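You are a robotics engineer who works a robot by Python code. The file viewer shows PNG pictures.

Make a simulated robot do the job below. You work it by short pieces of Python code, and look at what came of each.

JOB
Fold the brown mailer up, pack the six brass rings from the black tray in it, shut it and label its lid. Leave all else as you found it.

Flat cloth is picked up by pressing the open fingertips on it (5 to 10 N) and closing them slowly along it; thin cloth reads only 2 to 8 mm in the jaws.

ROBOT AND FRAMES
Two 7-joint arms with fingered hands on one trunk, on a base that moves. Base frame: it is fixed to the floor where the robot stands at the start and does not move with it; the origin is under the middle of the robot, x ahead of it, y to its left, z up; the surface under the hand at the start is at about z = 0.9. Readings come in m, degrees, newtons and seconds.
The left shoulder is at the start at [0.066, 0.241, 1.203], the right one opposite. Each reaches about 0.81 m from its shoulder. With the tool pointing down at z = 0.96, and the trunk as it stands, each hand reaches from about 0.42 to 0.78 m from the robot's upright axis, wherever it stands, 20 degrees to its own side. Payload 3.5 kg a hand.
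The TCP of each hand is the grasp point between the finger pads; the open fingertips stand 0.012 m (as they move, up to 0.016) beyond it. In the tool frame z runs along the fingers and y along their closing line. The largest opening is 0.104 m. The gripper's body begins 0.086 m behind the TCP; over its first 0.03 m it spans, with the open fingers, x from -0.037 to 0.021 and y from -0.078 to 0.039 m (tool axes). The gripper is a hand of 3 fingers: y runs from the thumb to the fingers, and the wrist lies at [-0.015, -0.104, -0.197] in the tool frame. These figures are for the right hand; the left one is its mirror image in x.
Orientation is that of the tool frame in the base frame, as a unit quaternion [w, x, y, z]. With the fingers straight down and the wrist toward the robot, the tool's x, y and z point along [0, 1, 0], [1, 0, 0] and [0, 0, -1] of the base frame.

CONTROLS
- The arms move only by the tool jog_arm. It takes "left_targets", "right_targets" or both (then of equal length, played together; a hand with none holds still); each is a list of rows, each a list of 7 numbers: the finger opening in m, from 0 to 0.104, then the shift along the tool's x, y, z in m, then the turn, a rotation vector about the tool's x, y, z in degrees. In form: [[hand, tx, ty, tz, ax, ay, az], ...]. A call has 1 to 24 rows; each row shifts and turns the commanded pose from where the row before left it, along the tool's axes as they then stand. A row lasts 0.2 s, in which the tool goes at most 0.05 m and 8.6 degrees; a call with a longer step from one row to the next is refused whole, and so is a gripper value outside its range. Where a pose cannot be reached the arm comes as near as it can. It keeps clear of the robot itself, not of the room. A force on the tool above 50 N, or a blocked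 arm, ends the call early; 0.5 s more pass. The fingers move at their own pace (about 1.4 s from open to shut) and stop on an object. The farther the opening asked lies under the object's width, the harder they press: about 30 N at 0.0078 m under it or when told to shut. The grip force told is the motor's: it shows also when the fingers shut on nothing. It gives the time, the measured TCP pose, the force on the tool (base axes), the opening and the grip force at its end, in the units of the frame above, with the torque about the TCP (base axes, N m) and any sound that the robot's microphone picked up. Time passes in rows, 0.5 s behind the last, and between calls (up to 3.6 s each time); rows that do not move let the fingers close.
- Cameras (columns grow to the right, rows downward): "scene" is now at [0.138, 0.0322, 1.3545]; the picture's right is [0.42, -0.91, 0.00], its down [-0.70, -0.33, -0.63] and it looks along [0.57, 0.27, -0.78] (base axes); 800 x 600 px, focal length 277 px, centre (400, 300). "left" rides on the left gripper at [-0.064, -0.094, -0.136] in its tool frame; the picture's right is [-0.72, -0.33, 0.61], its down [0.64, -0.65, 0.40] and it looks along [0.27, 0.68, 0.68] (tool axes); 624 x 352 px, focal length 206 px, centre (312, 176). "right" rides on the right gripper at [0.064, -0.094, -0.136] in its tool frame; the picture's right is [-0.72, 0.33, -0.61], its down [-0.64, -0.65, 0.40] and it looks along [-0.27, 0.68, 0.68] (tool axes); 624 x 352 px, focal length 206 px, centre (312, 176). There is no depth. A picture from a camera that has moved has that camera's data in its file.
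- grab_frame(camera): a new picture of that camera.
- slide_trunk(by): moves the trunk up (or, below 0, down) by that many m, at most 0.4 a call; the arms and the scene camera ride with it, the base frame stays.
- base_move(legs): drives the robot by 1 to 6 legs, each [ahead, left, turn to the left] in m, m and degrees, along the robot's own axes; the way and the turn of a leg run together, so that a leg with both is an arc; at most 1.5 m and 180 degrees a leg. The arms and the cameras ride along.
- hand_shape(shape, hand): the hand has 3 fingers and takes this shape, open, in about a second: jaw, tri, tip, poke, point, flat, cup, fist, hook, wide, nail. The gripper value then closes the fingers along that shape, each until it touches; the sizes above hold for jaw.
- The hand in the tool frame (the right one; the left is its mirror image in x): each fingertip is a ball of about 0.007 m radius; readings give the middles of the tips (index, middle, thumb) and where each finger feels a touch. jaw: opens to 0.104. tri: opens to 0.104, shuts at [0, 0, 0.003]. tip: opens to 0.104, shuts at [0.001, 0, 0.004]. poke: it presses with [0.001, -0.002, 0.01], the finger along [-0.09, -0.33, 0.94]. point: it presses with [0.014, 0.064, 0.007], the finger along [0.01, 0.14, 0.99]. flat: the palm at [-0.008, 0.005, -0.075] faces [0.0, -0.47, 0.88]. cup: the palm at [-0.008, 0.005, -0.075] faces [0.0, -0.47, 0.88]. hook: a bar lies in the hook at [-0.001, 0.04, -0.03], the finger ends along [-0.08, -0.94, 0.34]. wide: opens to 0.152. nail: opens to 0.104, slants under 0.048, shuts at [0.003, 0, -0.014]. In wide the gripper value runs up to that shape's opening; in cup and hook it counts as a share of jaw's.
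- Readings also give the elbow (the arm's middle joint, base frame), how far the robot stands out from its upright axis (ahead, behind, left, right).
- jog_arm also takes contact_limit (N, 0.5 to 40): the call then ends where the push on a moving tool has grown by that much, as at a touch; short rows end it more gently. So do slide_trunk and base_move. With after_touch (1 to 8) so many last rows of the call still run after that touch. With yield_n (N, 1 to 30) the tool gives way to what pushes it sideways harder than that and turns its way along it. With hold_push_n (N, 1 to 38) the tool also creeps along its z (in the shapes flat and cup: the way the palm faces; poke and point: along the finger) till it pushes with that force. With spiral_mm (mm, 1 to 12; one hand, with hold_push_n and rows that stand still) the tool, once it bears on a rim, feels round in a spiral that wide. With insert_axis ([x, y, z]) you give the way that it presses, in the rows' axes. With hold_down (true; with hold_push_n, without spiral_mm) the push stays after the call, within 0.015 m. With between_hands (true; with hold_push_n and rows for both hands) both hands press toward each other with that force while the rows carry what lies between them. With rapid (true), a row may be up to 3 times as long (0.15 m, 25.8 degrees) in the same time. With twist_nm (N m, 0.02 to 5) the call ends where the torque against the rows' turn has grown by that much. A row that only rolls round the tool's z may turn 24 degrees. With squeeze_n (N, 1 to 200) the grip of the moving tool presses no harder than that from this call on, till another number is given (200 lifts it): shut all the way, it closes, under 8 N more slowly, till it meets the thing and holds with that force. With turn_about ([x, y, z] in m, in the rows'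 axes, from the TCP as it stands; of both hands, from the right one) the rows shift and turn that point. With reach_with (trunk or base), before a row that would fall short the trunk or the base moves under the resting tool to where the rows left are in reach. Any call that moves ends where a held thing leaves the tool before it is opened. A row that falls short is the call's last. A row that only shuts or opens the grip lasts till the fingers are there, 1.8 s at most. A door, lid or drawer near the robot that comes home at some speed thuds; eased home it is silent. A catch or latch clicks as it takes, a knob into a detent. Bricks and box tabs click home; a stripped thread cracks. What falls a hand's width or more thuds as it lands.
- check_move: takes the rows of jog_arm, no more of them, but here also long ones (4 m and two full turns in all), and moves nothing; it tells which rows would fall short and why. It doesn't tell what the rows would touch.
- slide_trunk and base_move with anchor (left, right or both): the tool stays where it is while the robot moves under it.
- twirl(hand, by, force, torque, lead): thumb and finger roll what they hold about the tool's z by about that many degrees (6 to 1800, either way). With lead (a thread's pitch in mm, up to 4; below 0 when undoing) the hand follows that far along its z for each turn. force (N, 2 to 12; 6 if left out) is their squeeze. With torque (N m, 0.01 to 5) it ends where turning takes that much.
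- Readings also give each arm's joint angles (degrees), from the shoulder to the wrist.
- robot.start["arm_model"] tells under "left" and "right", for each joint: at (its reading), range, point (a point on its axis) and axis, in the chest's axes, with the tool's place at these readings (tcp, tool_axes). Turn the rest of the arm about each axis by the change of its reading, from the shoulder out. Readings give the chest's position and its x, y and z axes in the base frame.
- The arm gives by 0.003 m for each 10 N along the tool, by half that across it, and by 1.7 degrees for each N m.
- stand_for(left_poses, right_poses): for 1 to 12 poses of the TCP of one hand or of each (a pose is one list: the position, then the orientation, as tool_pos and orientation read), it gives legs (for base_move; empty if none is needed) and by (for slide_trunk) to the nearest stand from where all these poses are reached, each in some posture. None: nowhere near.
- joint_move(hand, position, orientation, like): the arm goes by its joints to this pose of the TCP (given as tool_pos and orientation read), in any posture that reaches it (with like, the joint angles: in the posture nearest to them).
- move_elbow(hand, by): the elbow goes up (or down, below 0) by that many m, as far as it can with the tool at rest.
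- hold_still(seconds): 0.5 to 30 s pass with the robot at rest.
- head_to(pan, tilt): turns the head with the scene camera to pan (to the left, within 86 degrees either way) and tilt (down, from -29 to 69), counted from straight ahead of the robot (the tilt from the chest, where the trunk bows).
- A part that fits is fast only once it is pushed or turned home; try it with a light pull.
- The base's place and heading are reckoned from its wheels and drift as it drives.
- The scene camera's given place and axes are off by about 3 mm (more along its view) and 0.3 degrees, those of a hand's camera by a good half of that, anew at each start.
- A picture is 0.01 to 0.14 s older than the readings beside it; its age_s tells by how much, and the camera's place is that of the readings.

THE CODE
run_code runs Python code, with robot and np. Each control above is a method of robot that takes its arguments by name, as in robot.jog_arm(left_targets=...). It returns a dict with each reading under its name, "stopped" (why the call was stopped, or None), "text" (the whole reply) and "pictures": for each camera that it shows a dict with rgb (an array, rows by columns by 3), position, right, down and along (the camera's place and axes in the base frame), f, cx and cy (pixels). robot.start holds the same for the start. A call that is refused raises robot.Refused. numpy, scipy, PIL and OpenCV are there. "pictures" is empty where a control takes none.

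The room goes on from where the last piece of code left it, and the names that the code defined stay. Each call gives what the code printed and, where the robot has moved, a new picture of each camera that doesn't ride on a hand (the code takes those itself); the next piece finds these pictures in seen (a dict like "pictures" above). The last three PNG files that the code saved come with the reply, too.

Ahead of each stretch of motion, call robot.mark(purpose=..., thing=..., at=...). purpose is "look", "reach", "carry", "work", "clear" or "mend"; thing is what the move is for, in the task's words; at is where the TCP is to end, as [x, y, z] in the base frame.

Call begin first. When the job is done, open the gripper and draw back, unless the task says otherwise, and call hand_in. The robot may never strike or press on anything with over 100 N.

Request:
begin()

```text
The code runs in /workdir/runs/start0.
time_s: 0.0
left_tool_pos: [0.409, 0.3931, 1.1145]
left_orientation: [0.0, 0.707, 0.707, 0.0]
left_wrist_force: [0.6, -0.3, -1.6]
left_torque: [0.01, 0.02, 0.03]
left_gripper_width: 0.1035
left_finger_force: 0.0
left_shape: jaw
left_fingertips: [[-0.0053, 0.0582, 0.0034], [0.0112, 0.0591, 0.0046], [0.0001, -0.0582, 0.0025]]
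left_joint angles: [24.4, 77.9, 14.7, 126.9, 77.5, -92.3, 33.1]
left_elbow: [0.112, 0.5382, 1.1609]
right_tool_pos: [0.5847, -0.0084, 1.0589]
right_orientation: [0.0, 0.708, 0.706, 0.0]
right_wrist_force: [0.1, 0.0, 0.2]
right_torque: [0.02, -0.01, 0.03]
right_gripper_width: 0.1039
right_finger_force: 0.1
right_shape: jaw
right_fingertips: [[0.0061, 0.0582, 0.0033], [-0.011, 0.0593, 0.0037], [-0.0008, -0.0588, 0.0013]]
right_joint angles: [97.0, 11.9, -79.5, 83.8, -126.3, 87.6, -110.8]
right_elbow: [0.3702, -0.2746, 1.2074]
trunk travel left (down, up): [-0.3, 0.454]
robot x, y, heading: [-0.0021, 0.0, 0.0]
stands out: [0.66, 0.24, 0.608, 0.34]
chest position: [0.0467, 0.0005, 1.2063]
chest axes: [[0.9919, 0.0, -0.1273], [0.0, 1.0, 0.0], [0.1273, 0.0, 0.9919]]
head pan, tilt: [25.0, 51.1]
at 0 s; pictures: scene
```

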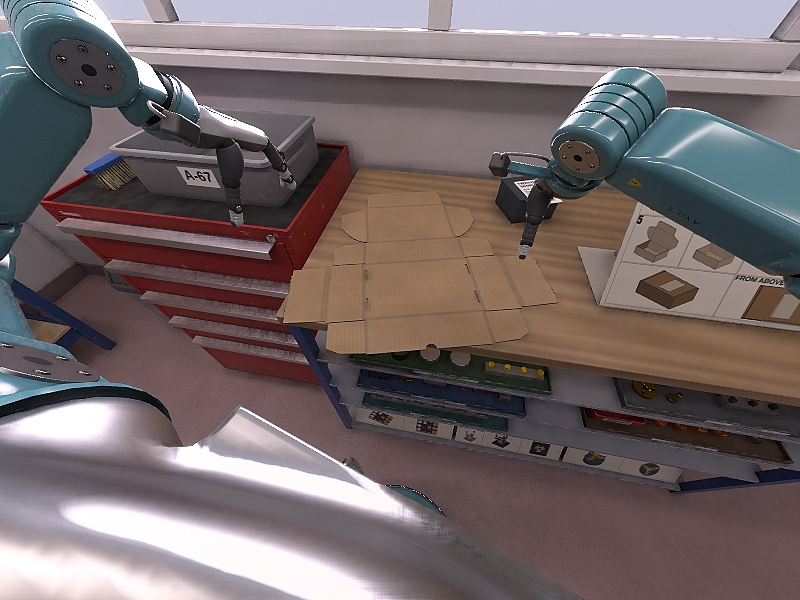

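```python
import numpy as np, json
from PIL import Image
print(robot.start.keys())
print(json.dumps(robot.start["arm_model"], default=lambda o: o.tolist()))
def save(p, name, scale=1, box=None):
    im = Image.fromarray(p['rgb'])
    if box: im = im.crop(box)
    if scale!=1: im = im.resize((int(im.width*scale), int(im.height*scale)), Image.LANCZOS)
    im.save(name)
for c in ['left','right']:
    r = robot.grab_frame(camera=c)
    p = r['pictures'][c]
    print({k:v for k,v in p.items() if k!='rgb'})
    save(p, f'{c}0.png', 2)
p = robot.start['pictures']['scene']
print({k:v for k,v in p.items() if k!='rgb'})
save(p,'s0.png',3,(260,140,800,400))
```

```text
dict_keys(['stopped', 'text', 'time_s', 'left_tool_pos', 'left_orientation', 'left_wrist_force', 'left_torque', 'left_gripper_width', 'left_finger_force', 'left_shape', 'left_fingertips', 'left_joint angles', 'left_elbow', 'right_tool_pos', 'right_orientation', 'right_wrist_force', 'right_torque', 'right_gripper_width', 'right_finger_force', 'right_shape', 'right_fingertips', 'right_joint angles', 'right_elbow', 'trunk travel left (down, up)', 'robot x, y, heading', 'stands out', 'chest position', 'chest axes', 'head pan, tilt', 'pictures', 'arm_model'])
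{"left": {"at": [24.38, 77.92, 14.65, 126.91, 77.52, -92.31, 33.06], "range": [[-66.0, 170.0], [-23.0, 147.0], [-147.0, 147.0], [2.0, 144.0], [-164.0, 164.0], [-115.0, 115.0], [-172.0, 172.0]], "point": [[0.02, 0.1735, 0.0], [0.02, 0.2405, 0.0], [0.0278, 0.329, -0.0173], [0.0684, 0.537, -0.0396], [0.1348, 0.5118, 0.0215], [0.2429, 0.4086, 0.1377], [0.2813, 0.4086, 0.0984]], "axis": [[0.0, -1.0, 0.0], [0.9109, 0.0, 0.4127], [-0.0864, -0.9778, 0.1907], [0.6208, -0.2025, -0.7573], [-0.5711, 0.5449, -0.6139], [-0.3902, -0.8382, -0.381], [-0.6986, -0.0001, 0.7155]], "slides": [false, false, false, false, false, false, false], "tcp": [0.3716, 0.3935, -0.0446], "tool_axes": [[-0.0002, 1.0, -0.0001], [0.9919, 0.0002, 0.1273], [0.1273, 0.0, -0.9919]]}, "right": {"at": [97.04, 11.88, -79.5, 83.79, -126.31, 87.6, -110.76], "range": [[-66.0, 170.0], [-23.0, 147.0], [-147.0, 147.0], [2.0, 144.0], [-164.0, 164.0], [-115.0, 115.0], [-172.0, 172.0]], "point": [[0.02, -0.1735, 0.0], [0.02, -0.2405, 0.0], [0.1079, -0.2592, 0.0108], [0.318, -0.275, 0.0421], [0.3704, -0.2006, 0.0642], [0.4239, -0.0238, 0.1054], [0.4623, -0.0238, 0.066]], "axis": [[0.0, -1.0, 0.0], [0.1225, 0.0, -0.9925], [0.9712, -0.2059, 0.1199], [-0.1577, -0.1783, 0.9712], [0.2826, 0.9343, 0.2174], [-0.6691, 0.3544, -0.6533], [0.6986, 0.0, -0.7155]], "slides": [false, false, false, false, false, false, false], "tcp": [0.5526, -0.0086, -0.0769], "tool_axes": [[0.0, 1.0, 0.0001], [0.9919, 0.0, 0.1274], [0.1274, 0.0001, -0.9919]]}}
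{'position': array([0.3147, 0.3308, 1.2492]), 'right': array([-0.3261, -0.7197, -0.6128]), 'down': array([-0.6533,  0.6402, -0.4042]), 'along': array([ 0.6832,  0.2685, -0.679 ]), 'f': 206.3, 'cx': 312.0, 'cy': 176.0, 'age_s': 0.017}
{'position': array([0.4894, 0.0562, 1.1951]), 'right': array([ 0.3257, -0.7199,  0.6129]), 'down': array([-0.6527, -0.6402, -0.4051]), 'along': array([ 0.684 , -0.268 , -0.6785]), 'f': 206.3, 'cx': 312.0, 'cy': 176.0, 'age_s': 0.026}
{'position': array([0.138 , 0.0322, 1.3545]), 'right': array([ 0.4233, -0.906 ,  0.    ]), 'down': array([-0.7049, -0.3293, -0.6283]), 'along': array([ 0.5692,  0.2659, -0.778 ]), 'f': 276.7, 'cx': 400.0, 'cy': 300.0, 'age_s': 0.034}
at 0 s; pictures: left0.png, right0.png, s0.png
```

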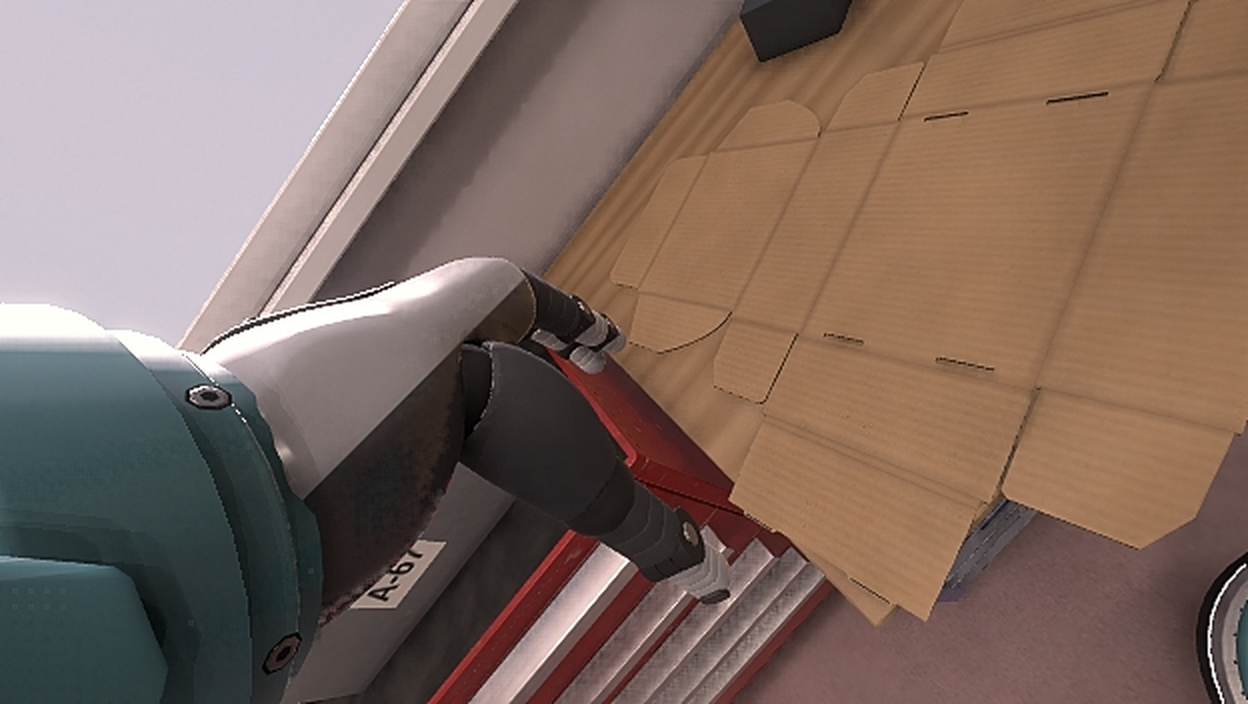

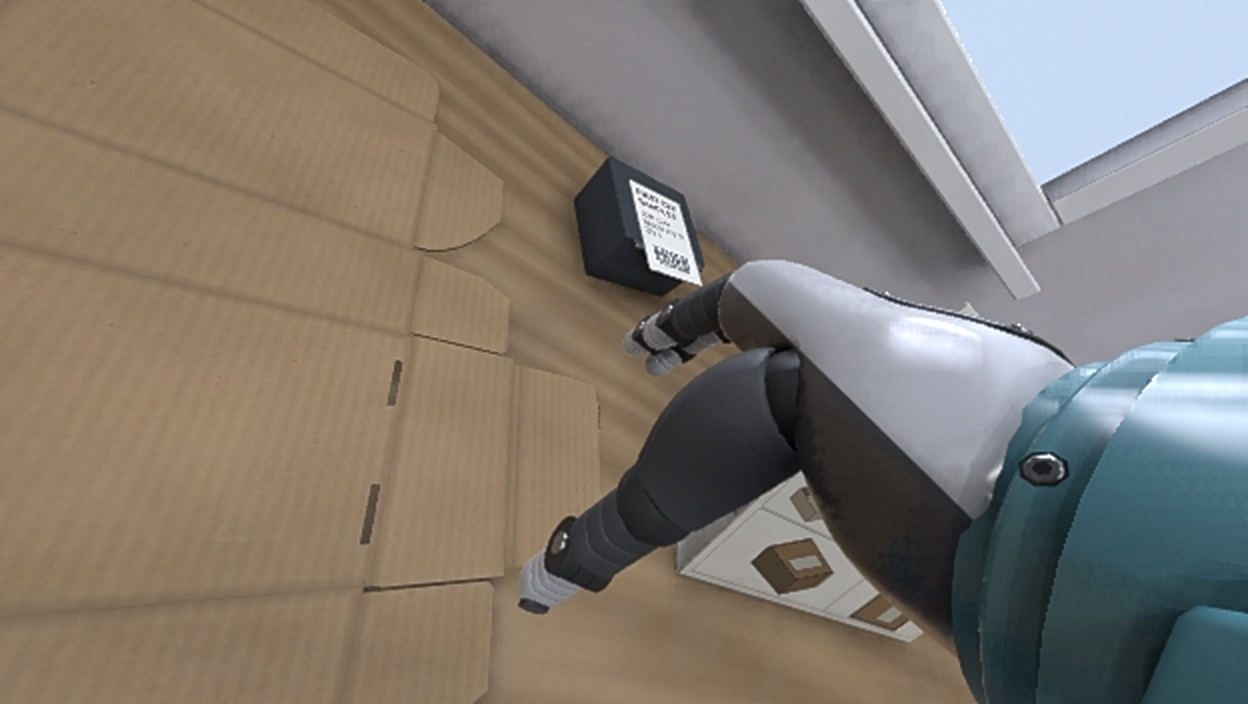

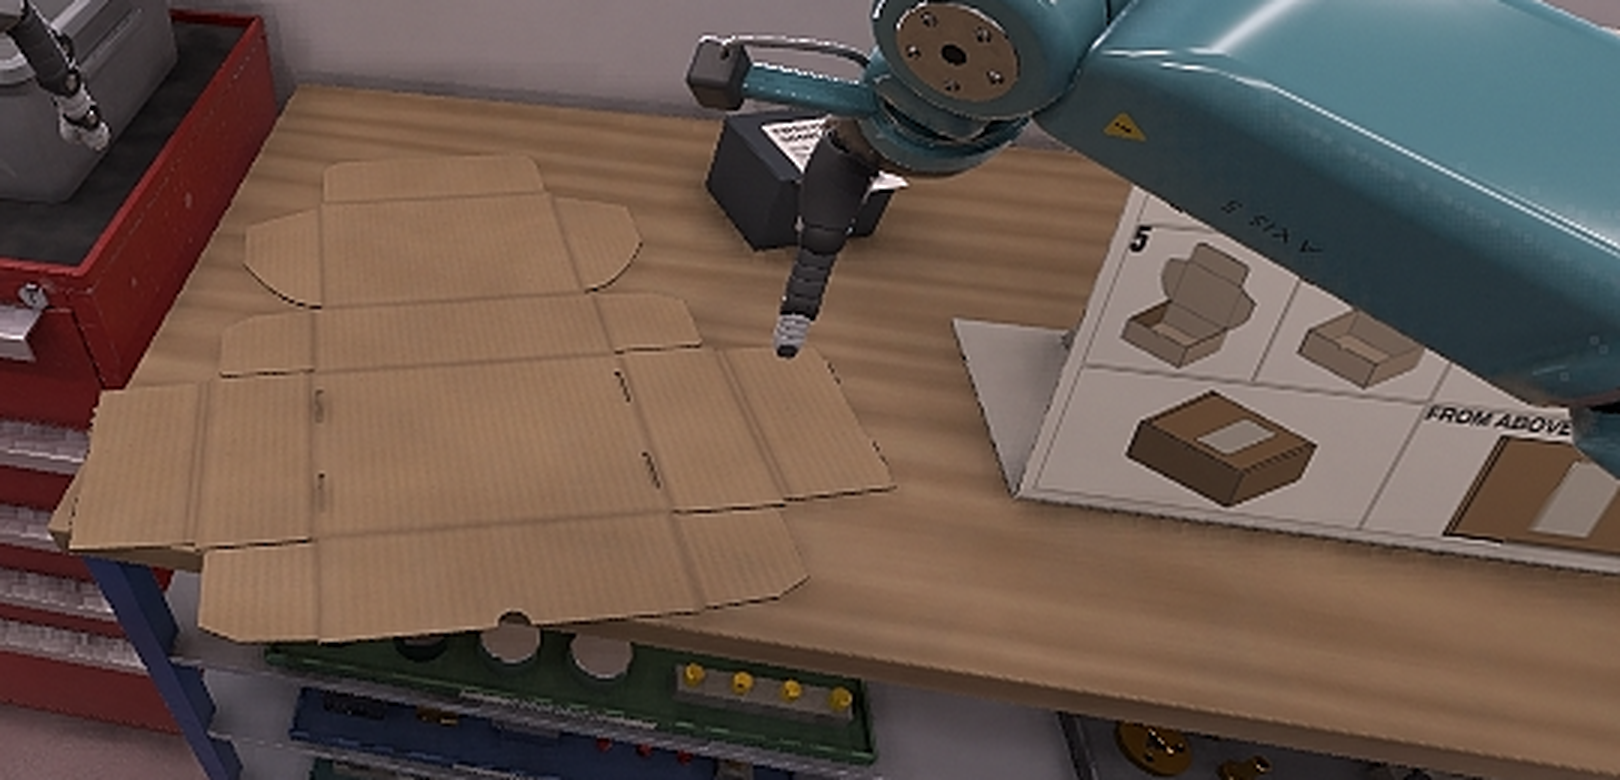

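```python
robot.mark(purpose="look", thing="black tray and instruction card", at=[0.5847,-0.0084,1.0589])
r = robot.head_to(pan=-25, tilt=42)
print(r['text'])
p = robot.grab_frame(camera='scene')['pictures']['scene']
save(p,'s1.png',2)
S1=p
```

```text
time_s: 1.6
left_tool_pos: [0.409, 0.3932, 1.1145]
left_orientation: [0.0, 0.707, 0.707, 0.0]
left_wrist_force: [0.2, -0.1, 0.6]
left_torque: [-0.04, -0.02, 0.0]
left_gripper_width: 0.1035
left_finger_force: 0.1
left_shape: jaw
left_fingertips: [[-0.0053, 0.0582, 0.0034], [0.0112, 0.0591, 0.0046], [0.0001, -0.0582, 0.0025]]
left_joint angles: [24.4, 77.9, 14.7, 126.9, 77.5, -92.3, 33.1]
left_elbow: [0.112, 0.5382, 1.1609]
right_tool_pos: [0.5847, -0.0084, 1.0589]
right_orientation: [0.0, 0.708, 0.706, 0.0]
right_wrist_force: [-0.4, 0.0, 0.7]
right_torque: [-0.01, 0.0, 0.0]
right_gripper_width: 0.1039
right_finger_force: 0.1
right_shape: jaw
right_fingertips: [[0.0061, 0.0582, 0.0033], [-0.011, 0.0593, 0.0037], [-0.0008, -0.0588, 0.0013]]
right_joint angles: [97.0, 11.9, -79.5, 83.8, -126.3, 87.6, -110.8]
right_elbow: [0.3702, -0.2746, 1.2074]
trunk travel left (down, up): [-0.3, 0.454]
robot x, y, heading: [-0.0021, 0.0, 0.0]
stands out: [0.66, 0.24, 0.608, 0.34]
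chest position: [0.0467, 0.0005, 1.2063]
chest axes: [[0.9919, 0.0, -0.1273], [0.0, 1.0, 0.0], [0.1273, 0.0, 0.9919]]
head pan, tilt: [-24.9, 41.9]
at 2 s; pictures: scene, s1.png
```

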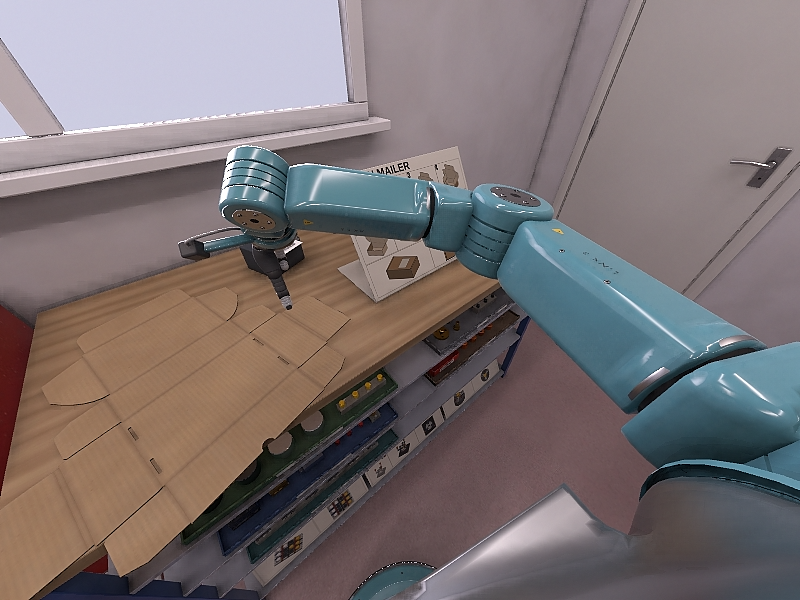

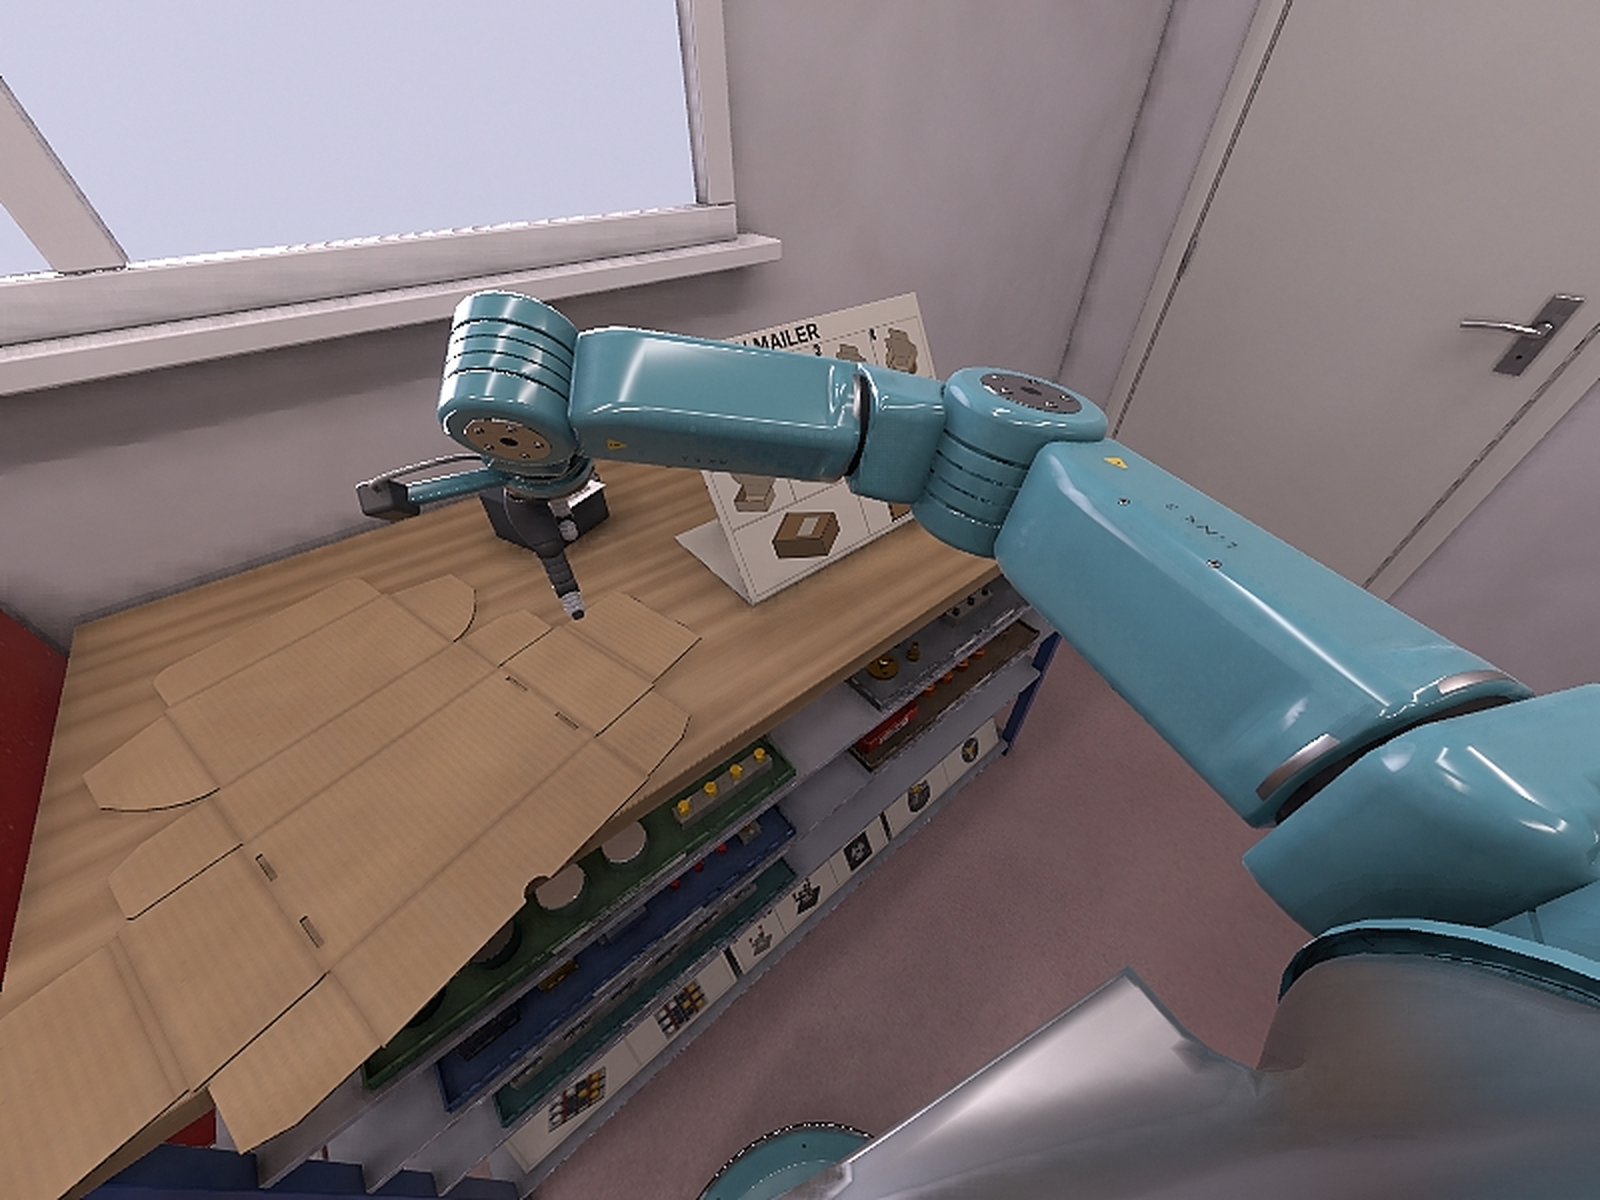

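```python
from scipy.spatial.transform import Rotation as Rot
import cv2
def ray(p,u,v):
    d = np.array(p['along']) + (u-p['cx'])/p['f']*np.array(p['right']) + (v-p['cy'])/p['f']*np.array(p['down'])
    return np.array(p['position']), d/np.linalg.norm(d)
def onz(p,u,v,z):
    o,d = ray(p,u,v); t=(z-o[2])/d[2]; return o+t*d
def proj(p,X):
    d=np.array(X,float)-p['position']; z=d@p['along']
    return np.array([p['cx']+p['f']*(d@p['right'])/z, p['cy']+p['f']*(d@p['down'])/z])
def tri(obs):
    A=np.zeros((3,3));b=np.zeros(3)
    for p,u,v in obs:
        o,d=ray(p,u,v); M=np.eye(3)-np.outer(d,d); A+=M; b+=M@o
    X=np.linalg.solve(A,b)
    return X,[np.round(proj(p,X)-[u,v],1) for p,u,v in obs]
def ortho(p,z,xr,yr,res=0.001,name=None,grid=0.05):
    # top view: up = +x, left = +y
    xs=np.arange(xr[1],xr[0],-res); ys=np.arange(yr[1],yr[0],-res)
    X,Y=np.meshgrid(xs,ys,indexing='ij')
    D=np.stack([X,Y,np.full_like(X,z)],-1)-p['position']
    zz=D@p['along']; zz[zz<1e-3]=1e-3
    u=p['cx']+p['f']*(D@p['right'])/zz; v=p['cy']+p['f']*(D@p['down'])/zz
    im=cv2.remap(np.ascontiguousarray(p['rgb']),(u-0.5).astype(np.float32),(v-0.5).astype(np.float32),cv2.INTER_CUBIC)
    if grid:
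        for x in np.arange(np.ceil(xr[0]/grid)*grid,xr[1],grid):
            r=int(round((xr[1]-x)/res)); cv2.line(im,(0,r),(12,r),(0,255,255),1); cv2.putText(im,f'{x:.2f}',(14,r+4),cv2.FONT_HERSHEY_SIMPLEX,0.4,(0,255,255),1)
            for y in np.arange(np.ceil(yr[0]/grid)*grid,yr[1],grid):
                c=int(round((yr[1]-y)/res)); cv2.drawMarker(im,(c,r),(0,255,255),cv2.MARKER_CROSS,5,1)
        for y in np.arange(np.ceil(yr[0]/grid)*grid,yr[1],grid):
            c=int(round((yr[1]-y)/res)); cv2.putText(im,f'{y:.2f}',(c-14,12),cv2.FONT_HERSHEY_SIMPLEX,0.4,(0,255,255),1)
    if name: Image.fromarray(im).save(name)
    return im
S0=robot.start['pictures']['scene']
L0=robot.grab_frame(camera='left')['pictures']['left']
R0=robot.grab_frame(camera='right')['pictures']['right']
ortho(S0,0.9,(0.15,1.0),(-0.5,0.65),0.001,'o0.png')
ortho(L0,0.9,(0.15,1.0),(-0.5,0.65),0.001,'o1.png')
ortho(R0,0.9,(0.15,1.0),(-0.5,0.65),0.001,'o2.png');
```

```text
at 2 s; pictures: o0.png, o1.png, o2.png
```

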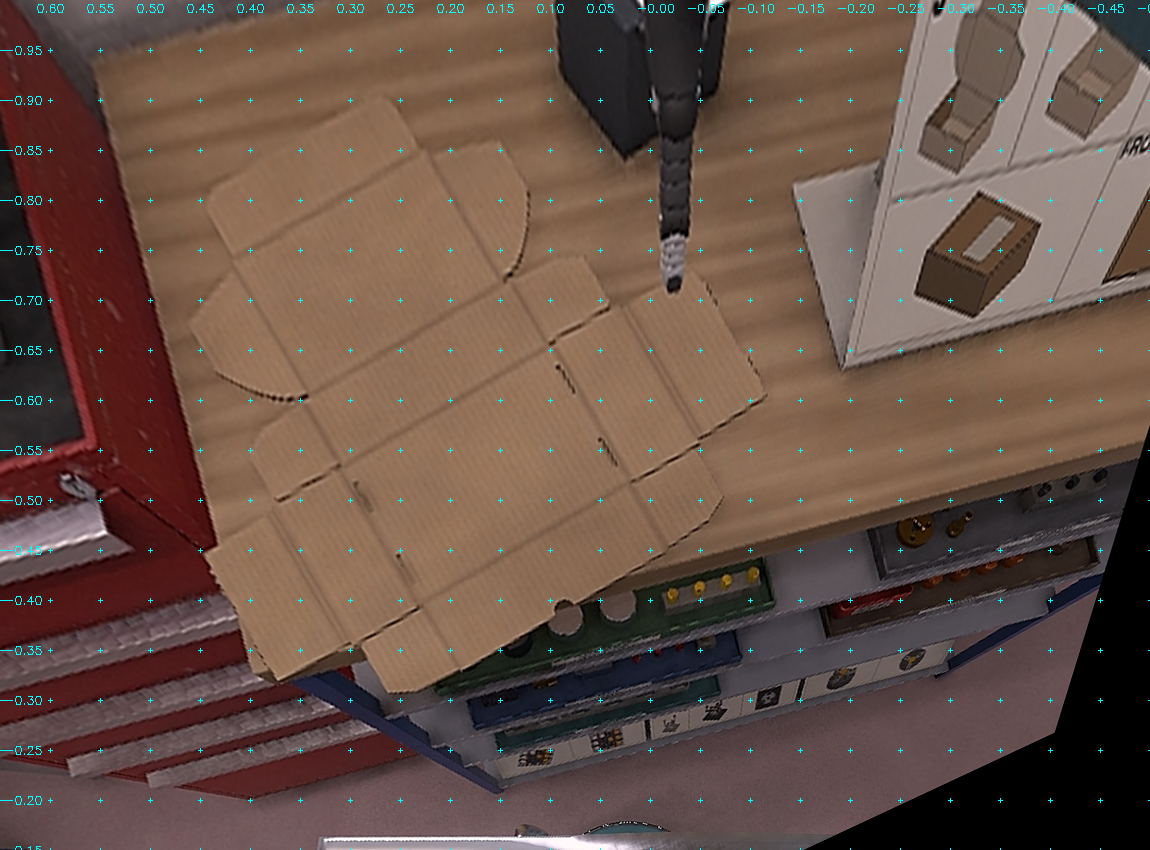

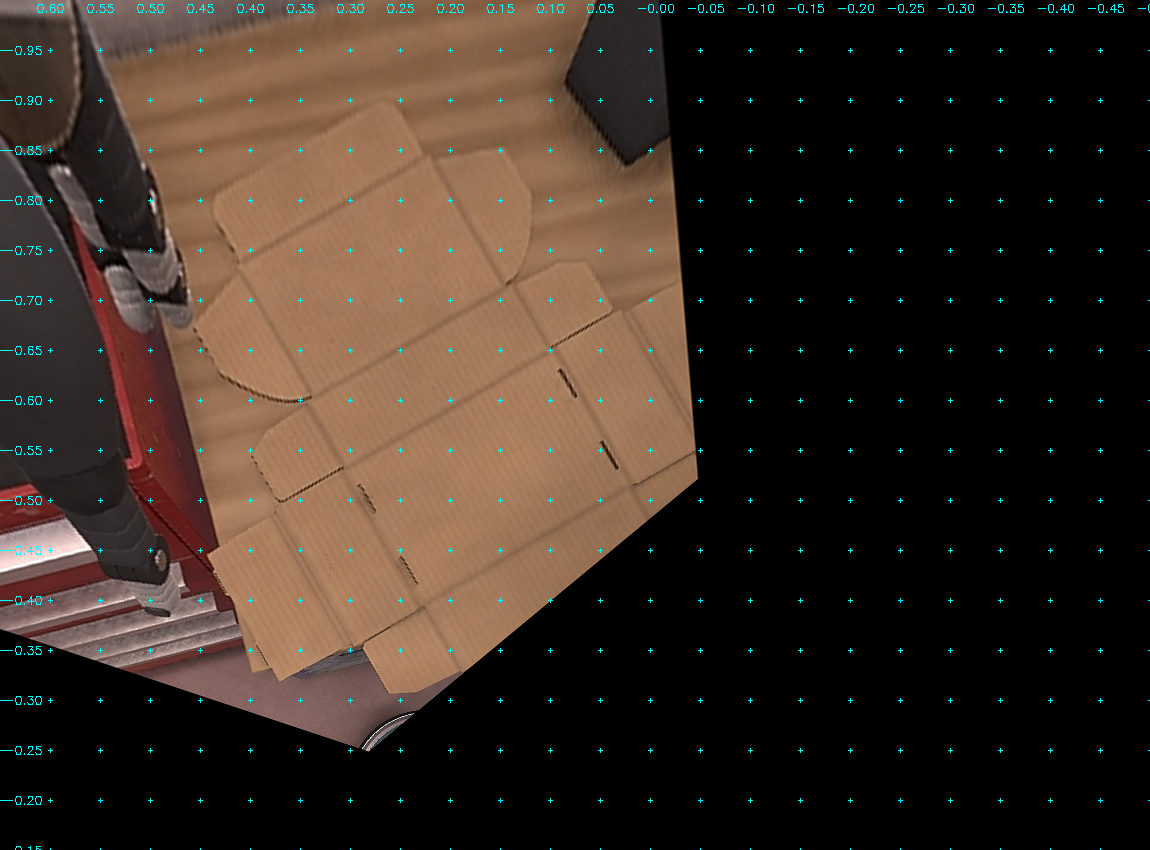

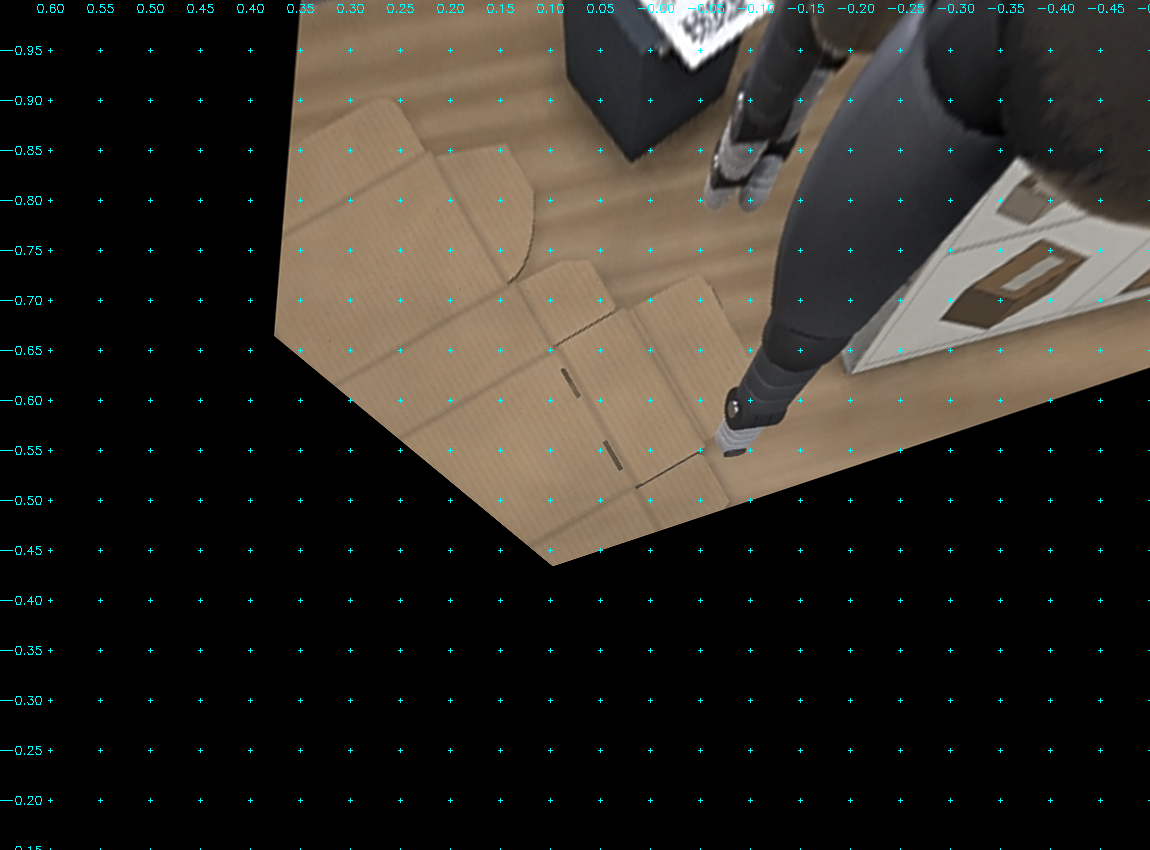

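```python
def zoom(p,box,s,name,gamma=1.0):
    a=p['rgb'][box[1]:box[3],box[0]:box[2]].astype(np.float32)/255
    a=np.clip(a**gamma,0,1)
    a=cv2.resize(a,None,fx=s,fy=s,interpolation=cv2.INTER_CUBIC)
    Image.fromarray((np.clip(a,0,1)*255).astype(np.uint8)).save(name)
zoom(S0,(330,330,800,500),3.4,'z0.png',0.6)
zoom(S1,(320,130,560,420),4,'z1.png',0.7)
zoom(R0,(260,60,380,160),8,'z2.png',0.8)
```

```text
at 2 s; pictures: z0.png, z1.png, z2.png
```

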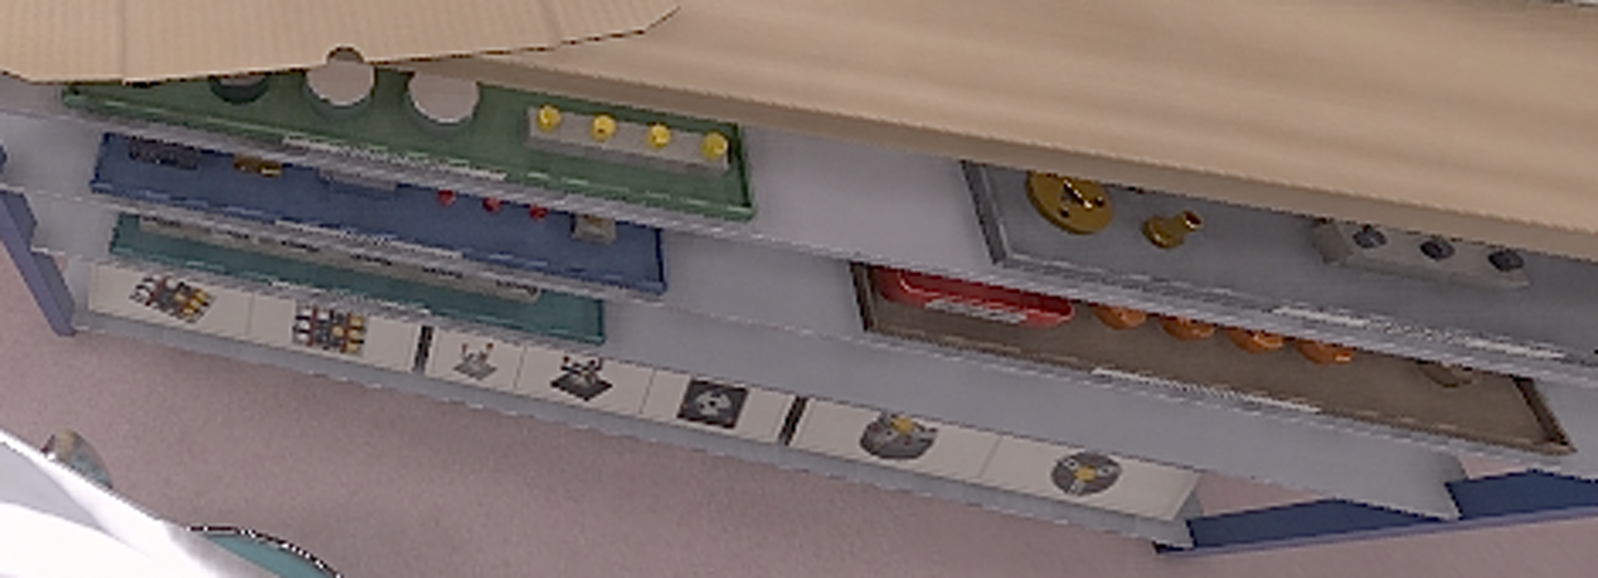

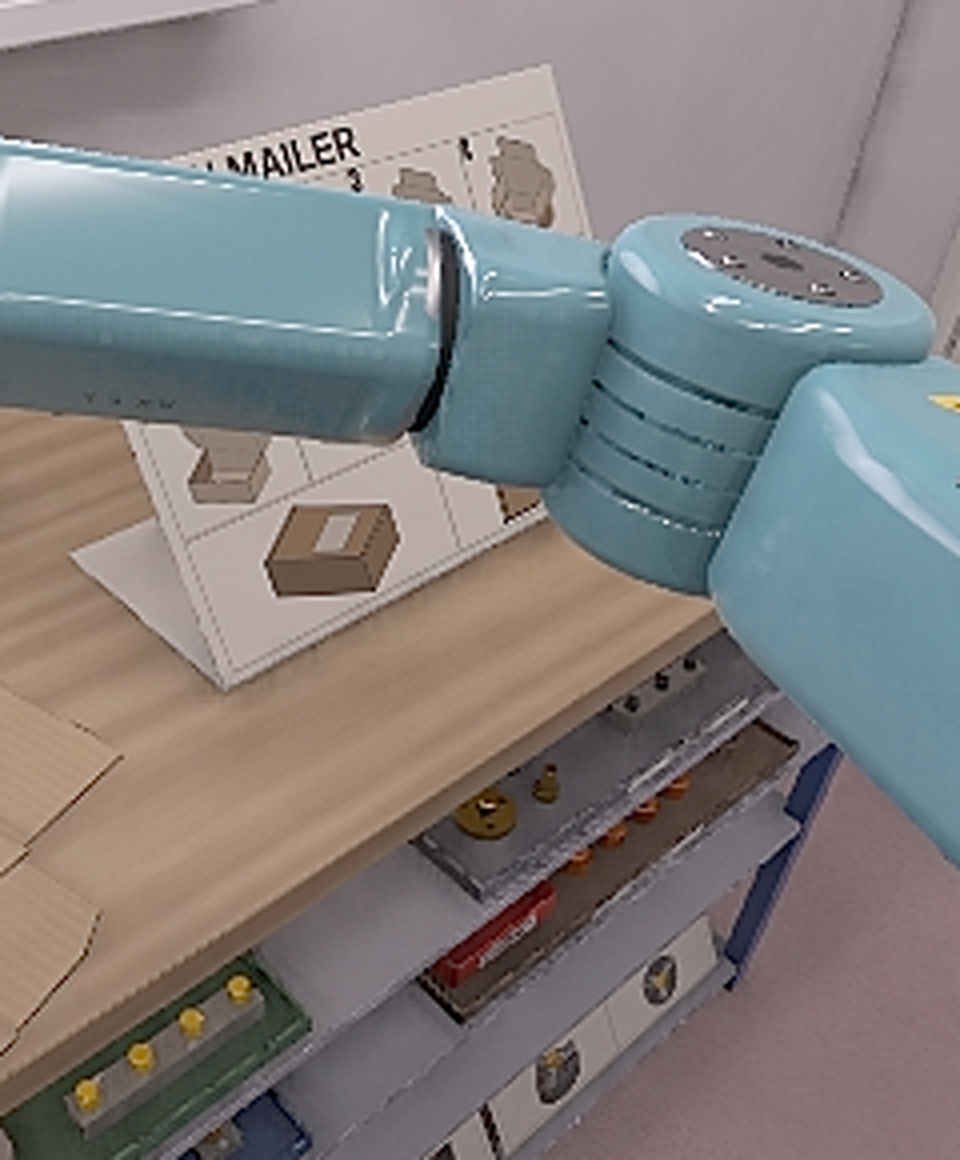

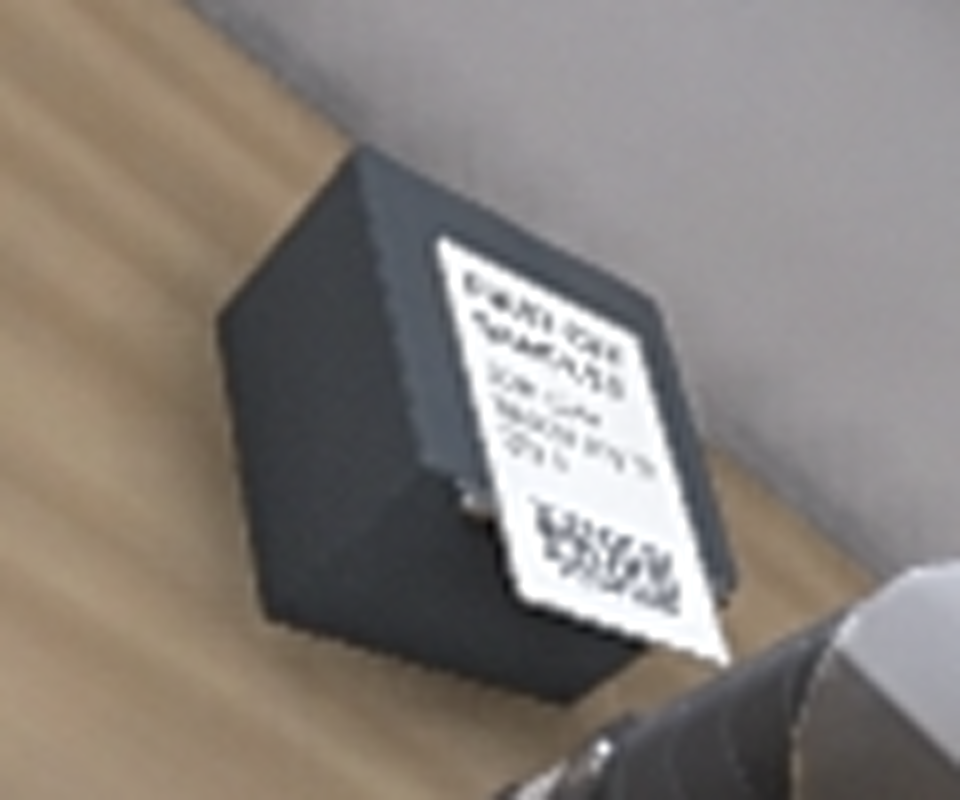

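```python
robot.mark(purpose="look", thing="instruction card and black tray", at=[0.5847,-0.0084,1.0589])
r = robot.move_elbow(hand='right', by=-0.16)
def brief(r,hands=('left','right')):
    print('t',r['time_s'],'stopped',r['stopped'])
    for h in hands:
        print(' ',h,r[h+'_tool_pos'],r[h+'_orientation'],'F',r[h+'_wrist_force'],'w',r[h+'_gripper_width'],'gf',r[h+'_finger_force'],'q',r[h+'_joint angles'],'elb',r[h+'_elbow'])
    known={'stopped','text','time_s','pictures','trunk travel left (down, up)','robot x, y, heading','stands out','chest position','chest axes','head pan, tilt'}
    for k,v in r.items():
        if k in known: continue
        if any(k==h+'_'+s for h in ('left','right') for s in ['tool_pos','orientation','wrist_force','torque','gripper_width','finger_force','shape','fingertips','joint angles','elbow']): continue
        print('  ',k,':',v)
brief(r)
S2 = robot.grab_frame(camera='scene')['pictures']['scene']
zoom(S2,(320,130,560,330),6,'z1.png',0.8)
```

```text
t 2.8 stopped None
  left [0.4088, 0.3933, 1.1143] [0.0, 0.707, 0.707, 0.0] F [-0.4, -1.0, -0.8] w 0.1035 gf 0.2 q [24.3, 77.9, 14.6, 126.9, 77.5, -92.3, 33.1] elb [0.112, 0.5382, 1.1609]
  right [0.5844, -0.0087, 1.0588] [-0.002, 0.707, 0.707, 0.0] F [0.8, 0.1, -0.4] w 0.1039 gf 0.1 q [73.9, -0.2, -45.1, 83.8, -158.8, 104.8, -133.0] elb [0.3513, -0.2187, 1.1013]
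   right hand out of reach, approached as far as the arm can : row 1
at 3 s; pictures: scene, z1.png
```

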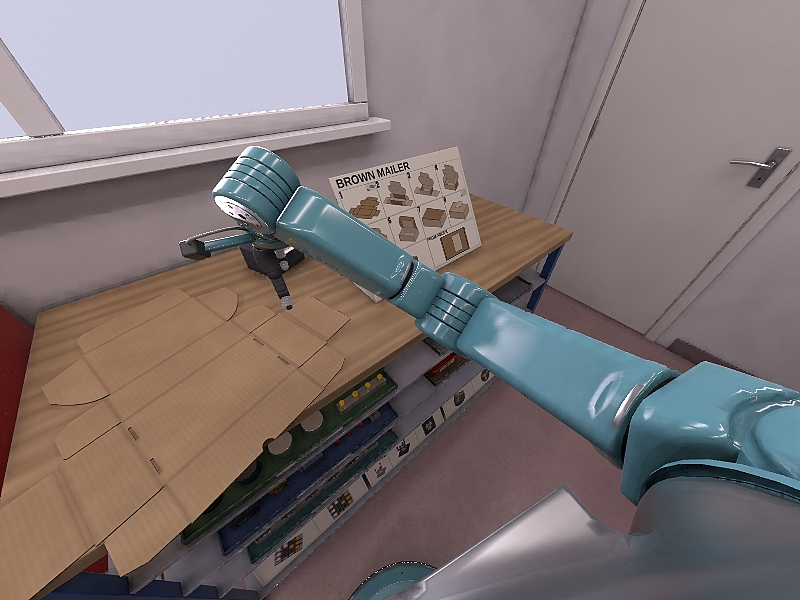

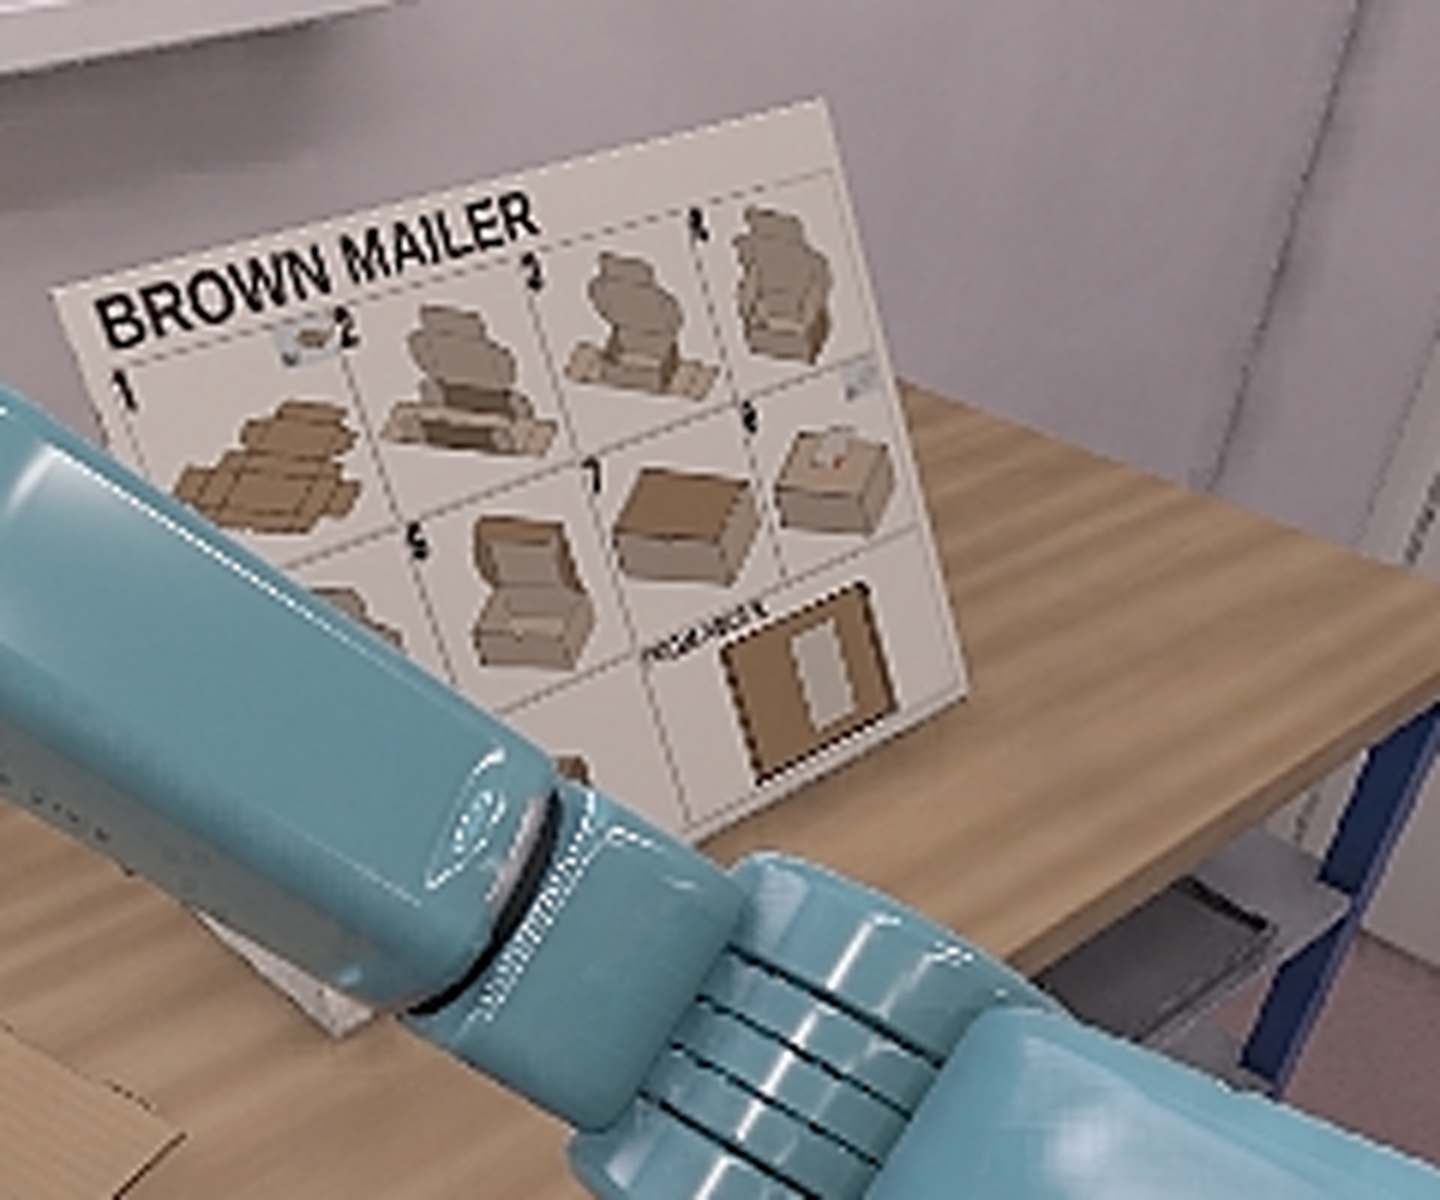

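```python
def avg(cam,n=8):
    ps=[robot.grab_frame(camera=cam)['pictures'][cam] for _ in range(n)]
    p=dict(ps[-1]); p['rgb']=np.round(np.mean([q['rgb'].astype(np.float32) for q in ps],0)).astype(np.uint8)
    return p
S2=avg('scene',8)
zoom(S2,(325,140,490,290),9,'z1.png',0.8)
robot.mark(purpose="look", thing="black tray", at=[0.5847,-0.0084,1.0589])
r = robot.head_to(pan=84, tilt=25)
S3=avg('scene',3)
save(S3,'s3.png',2)
```

```text
at 5 s; pictures: scene, z1.png, s3.png
```

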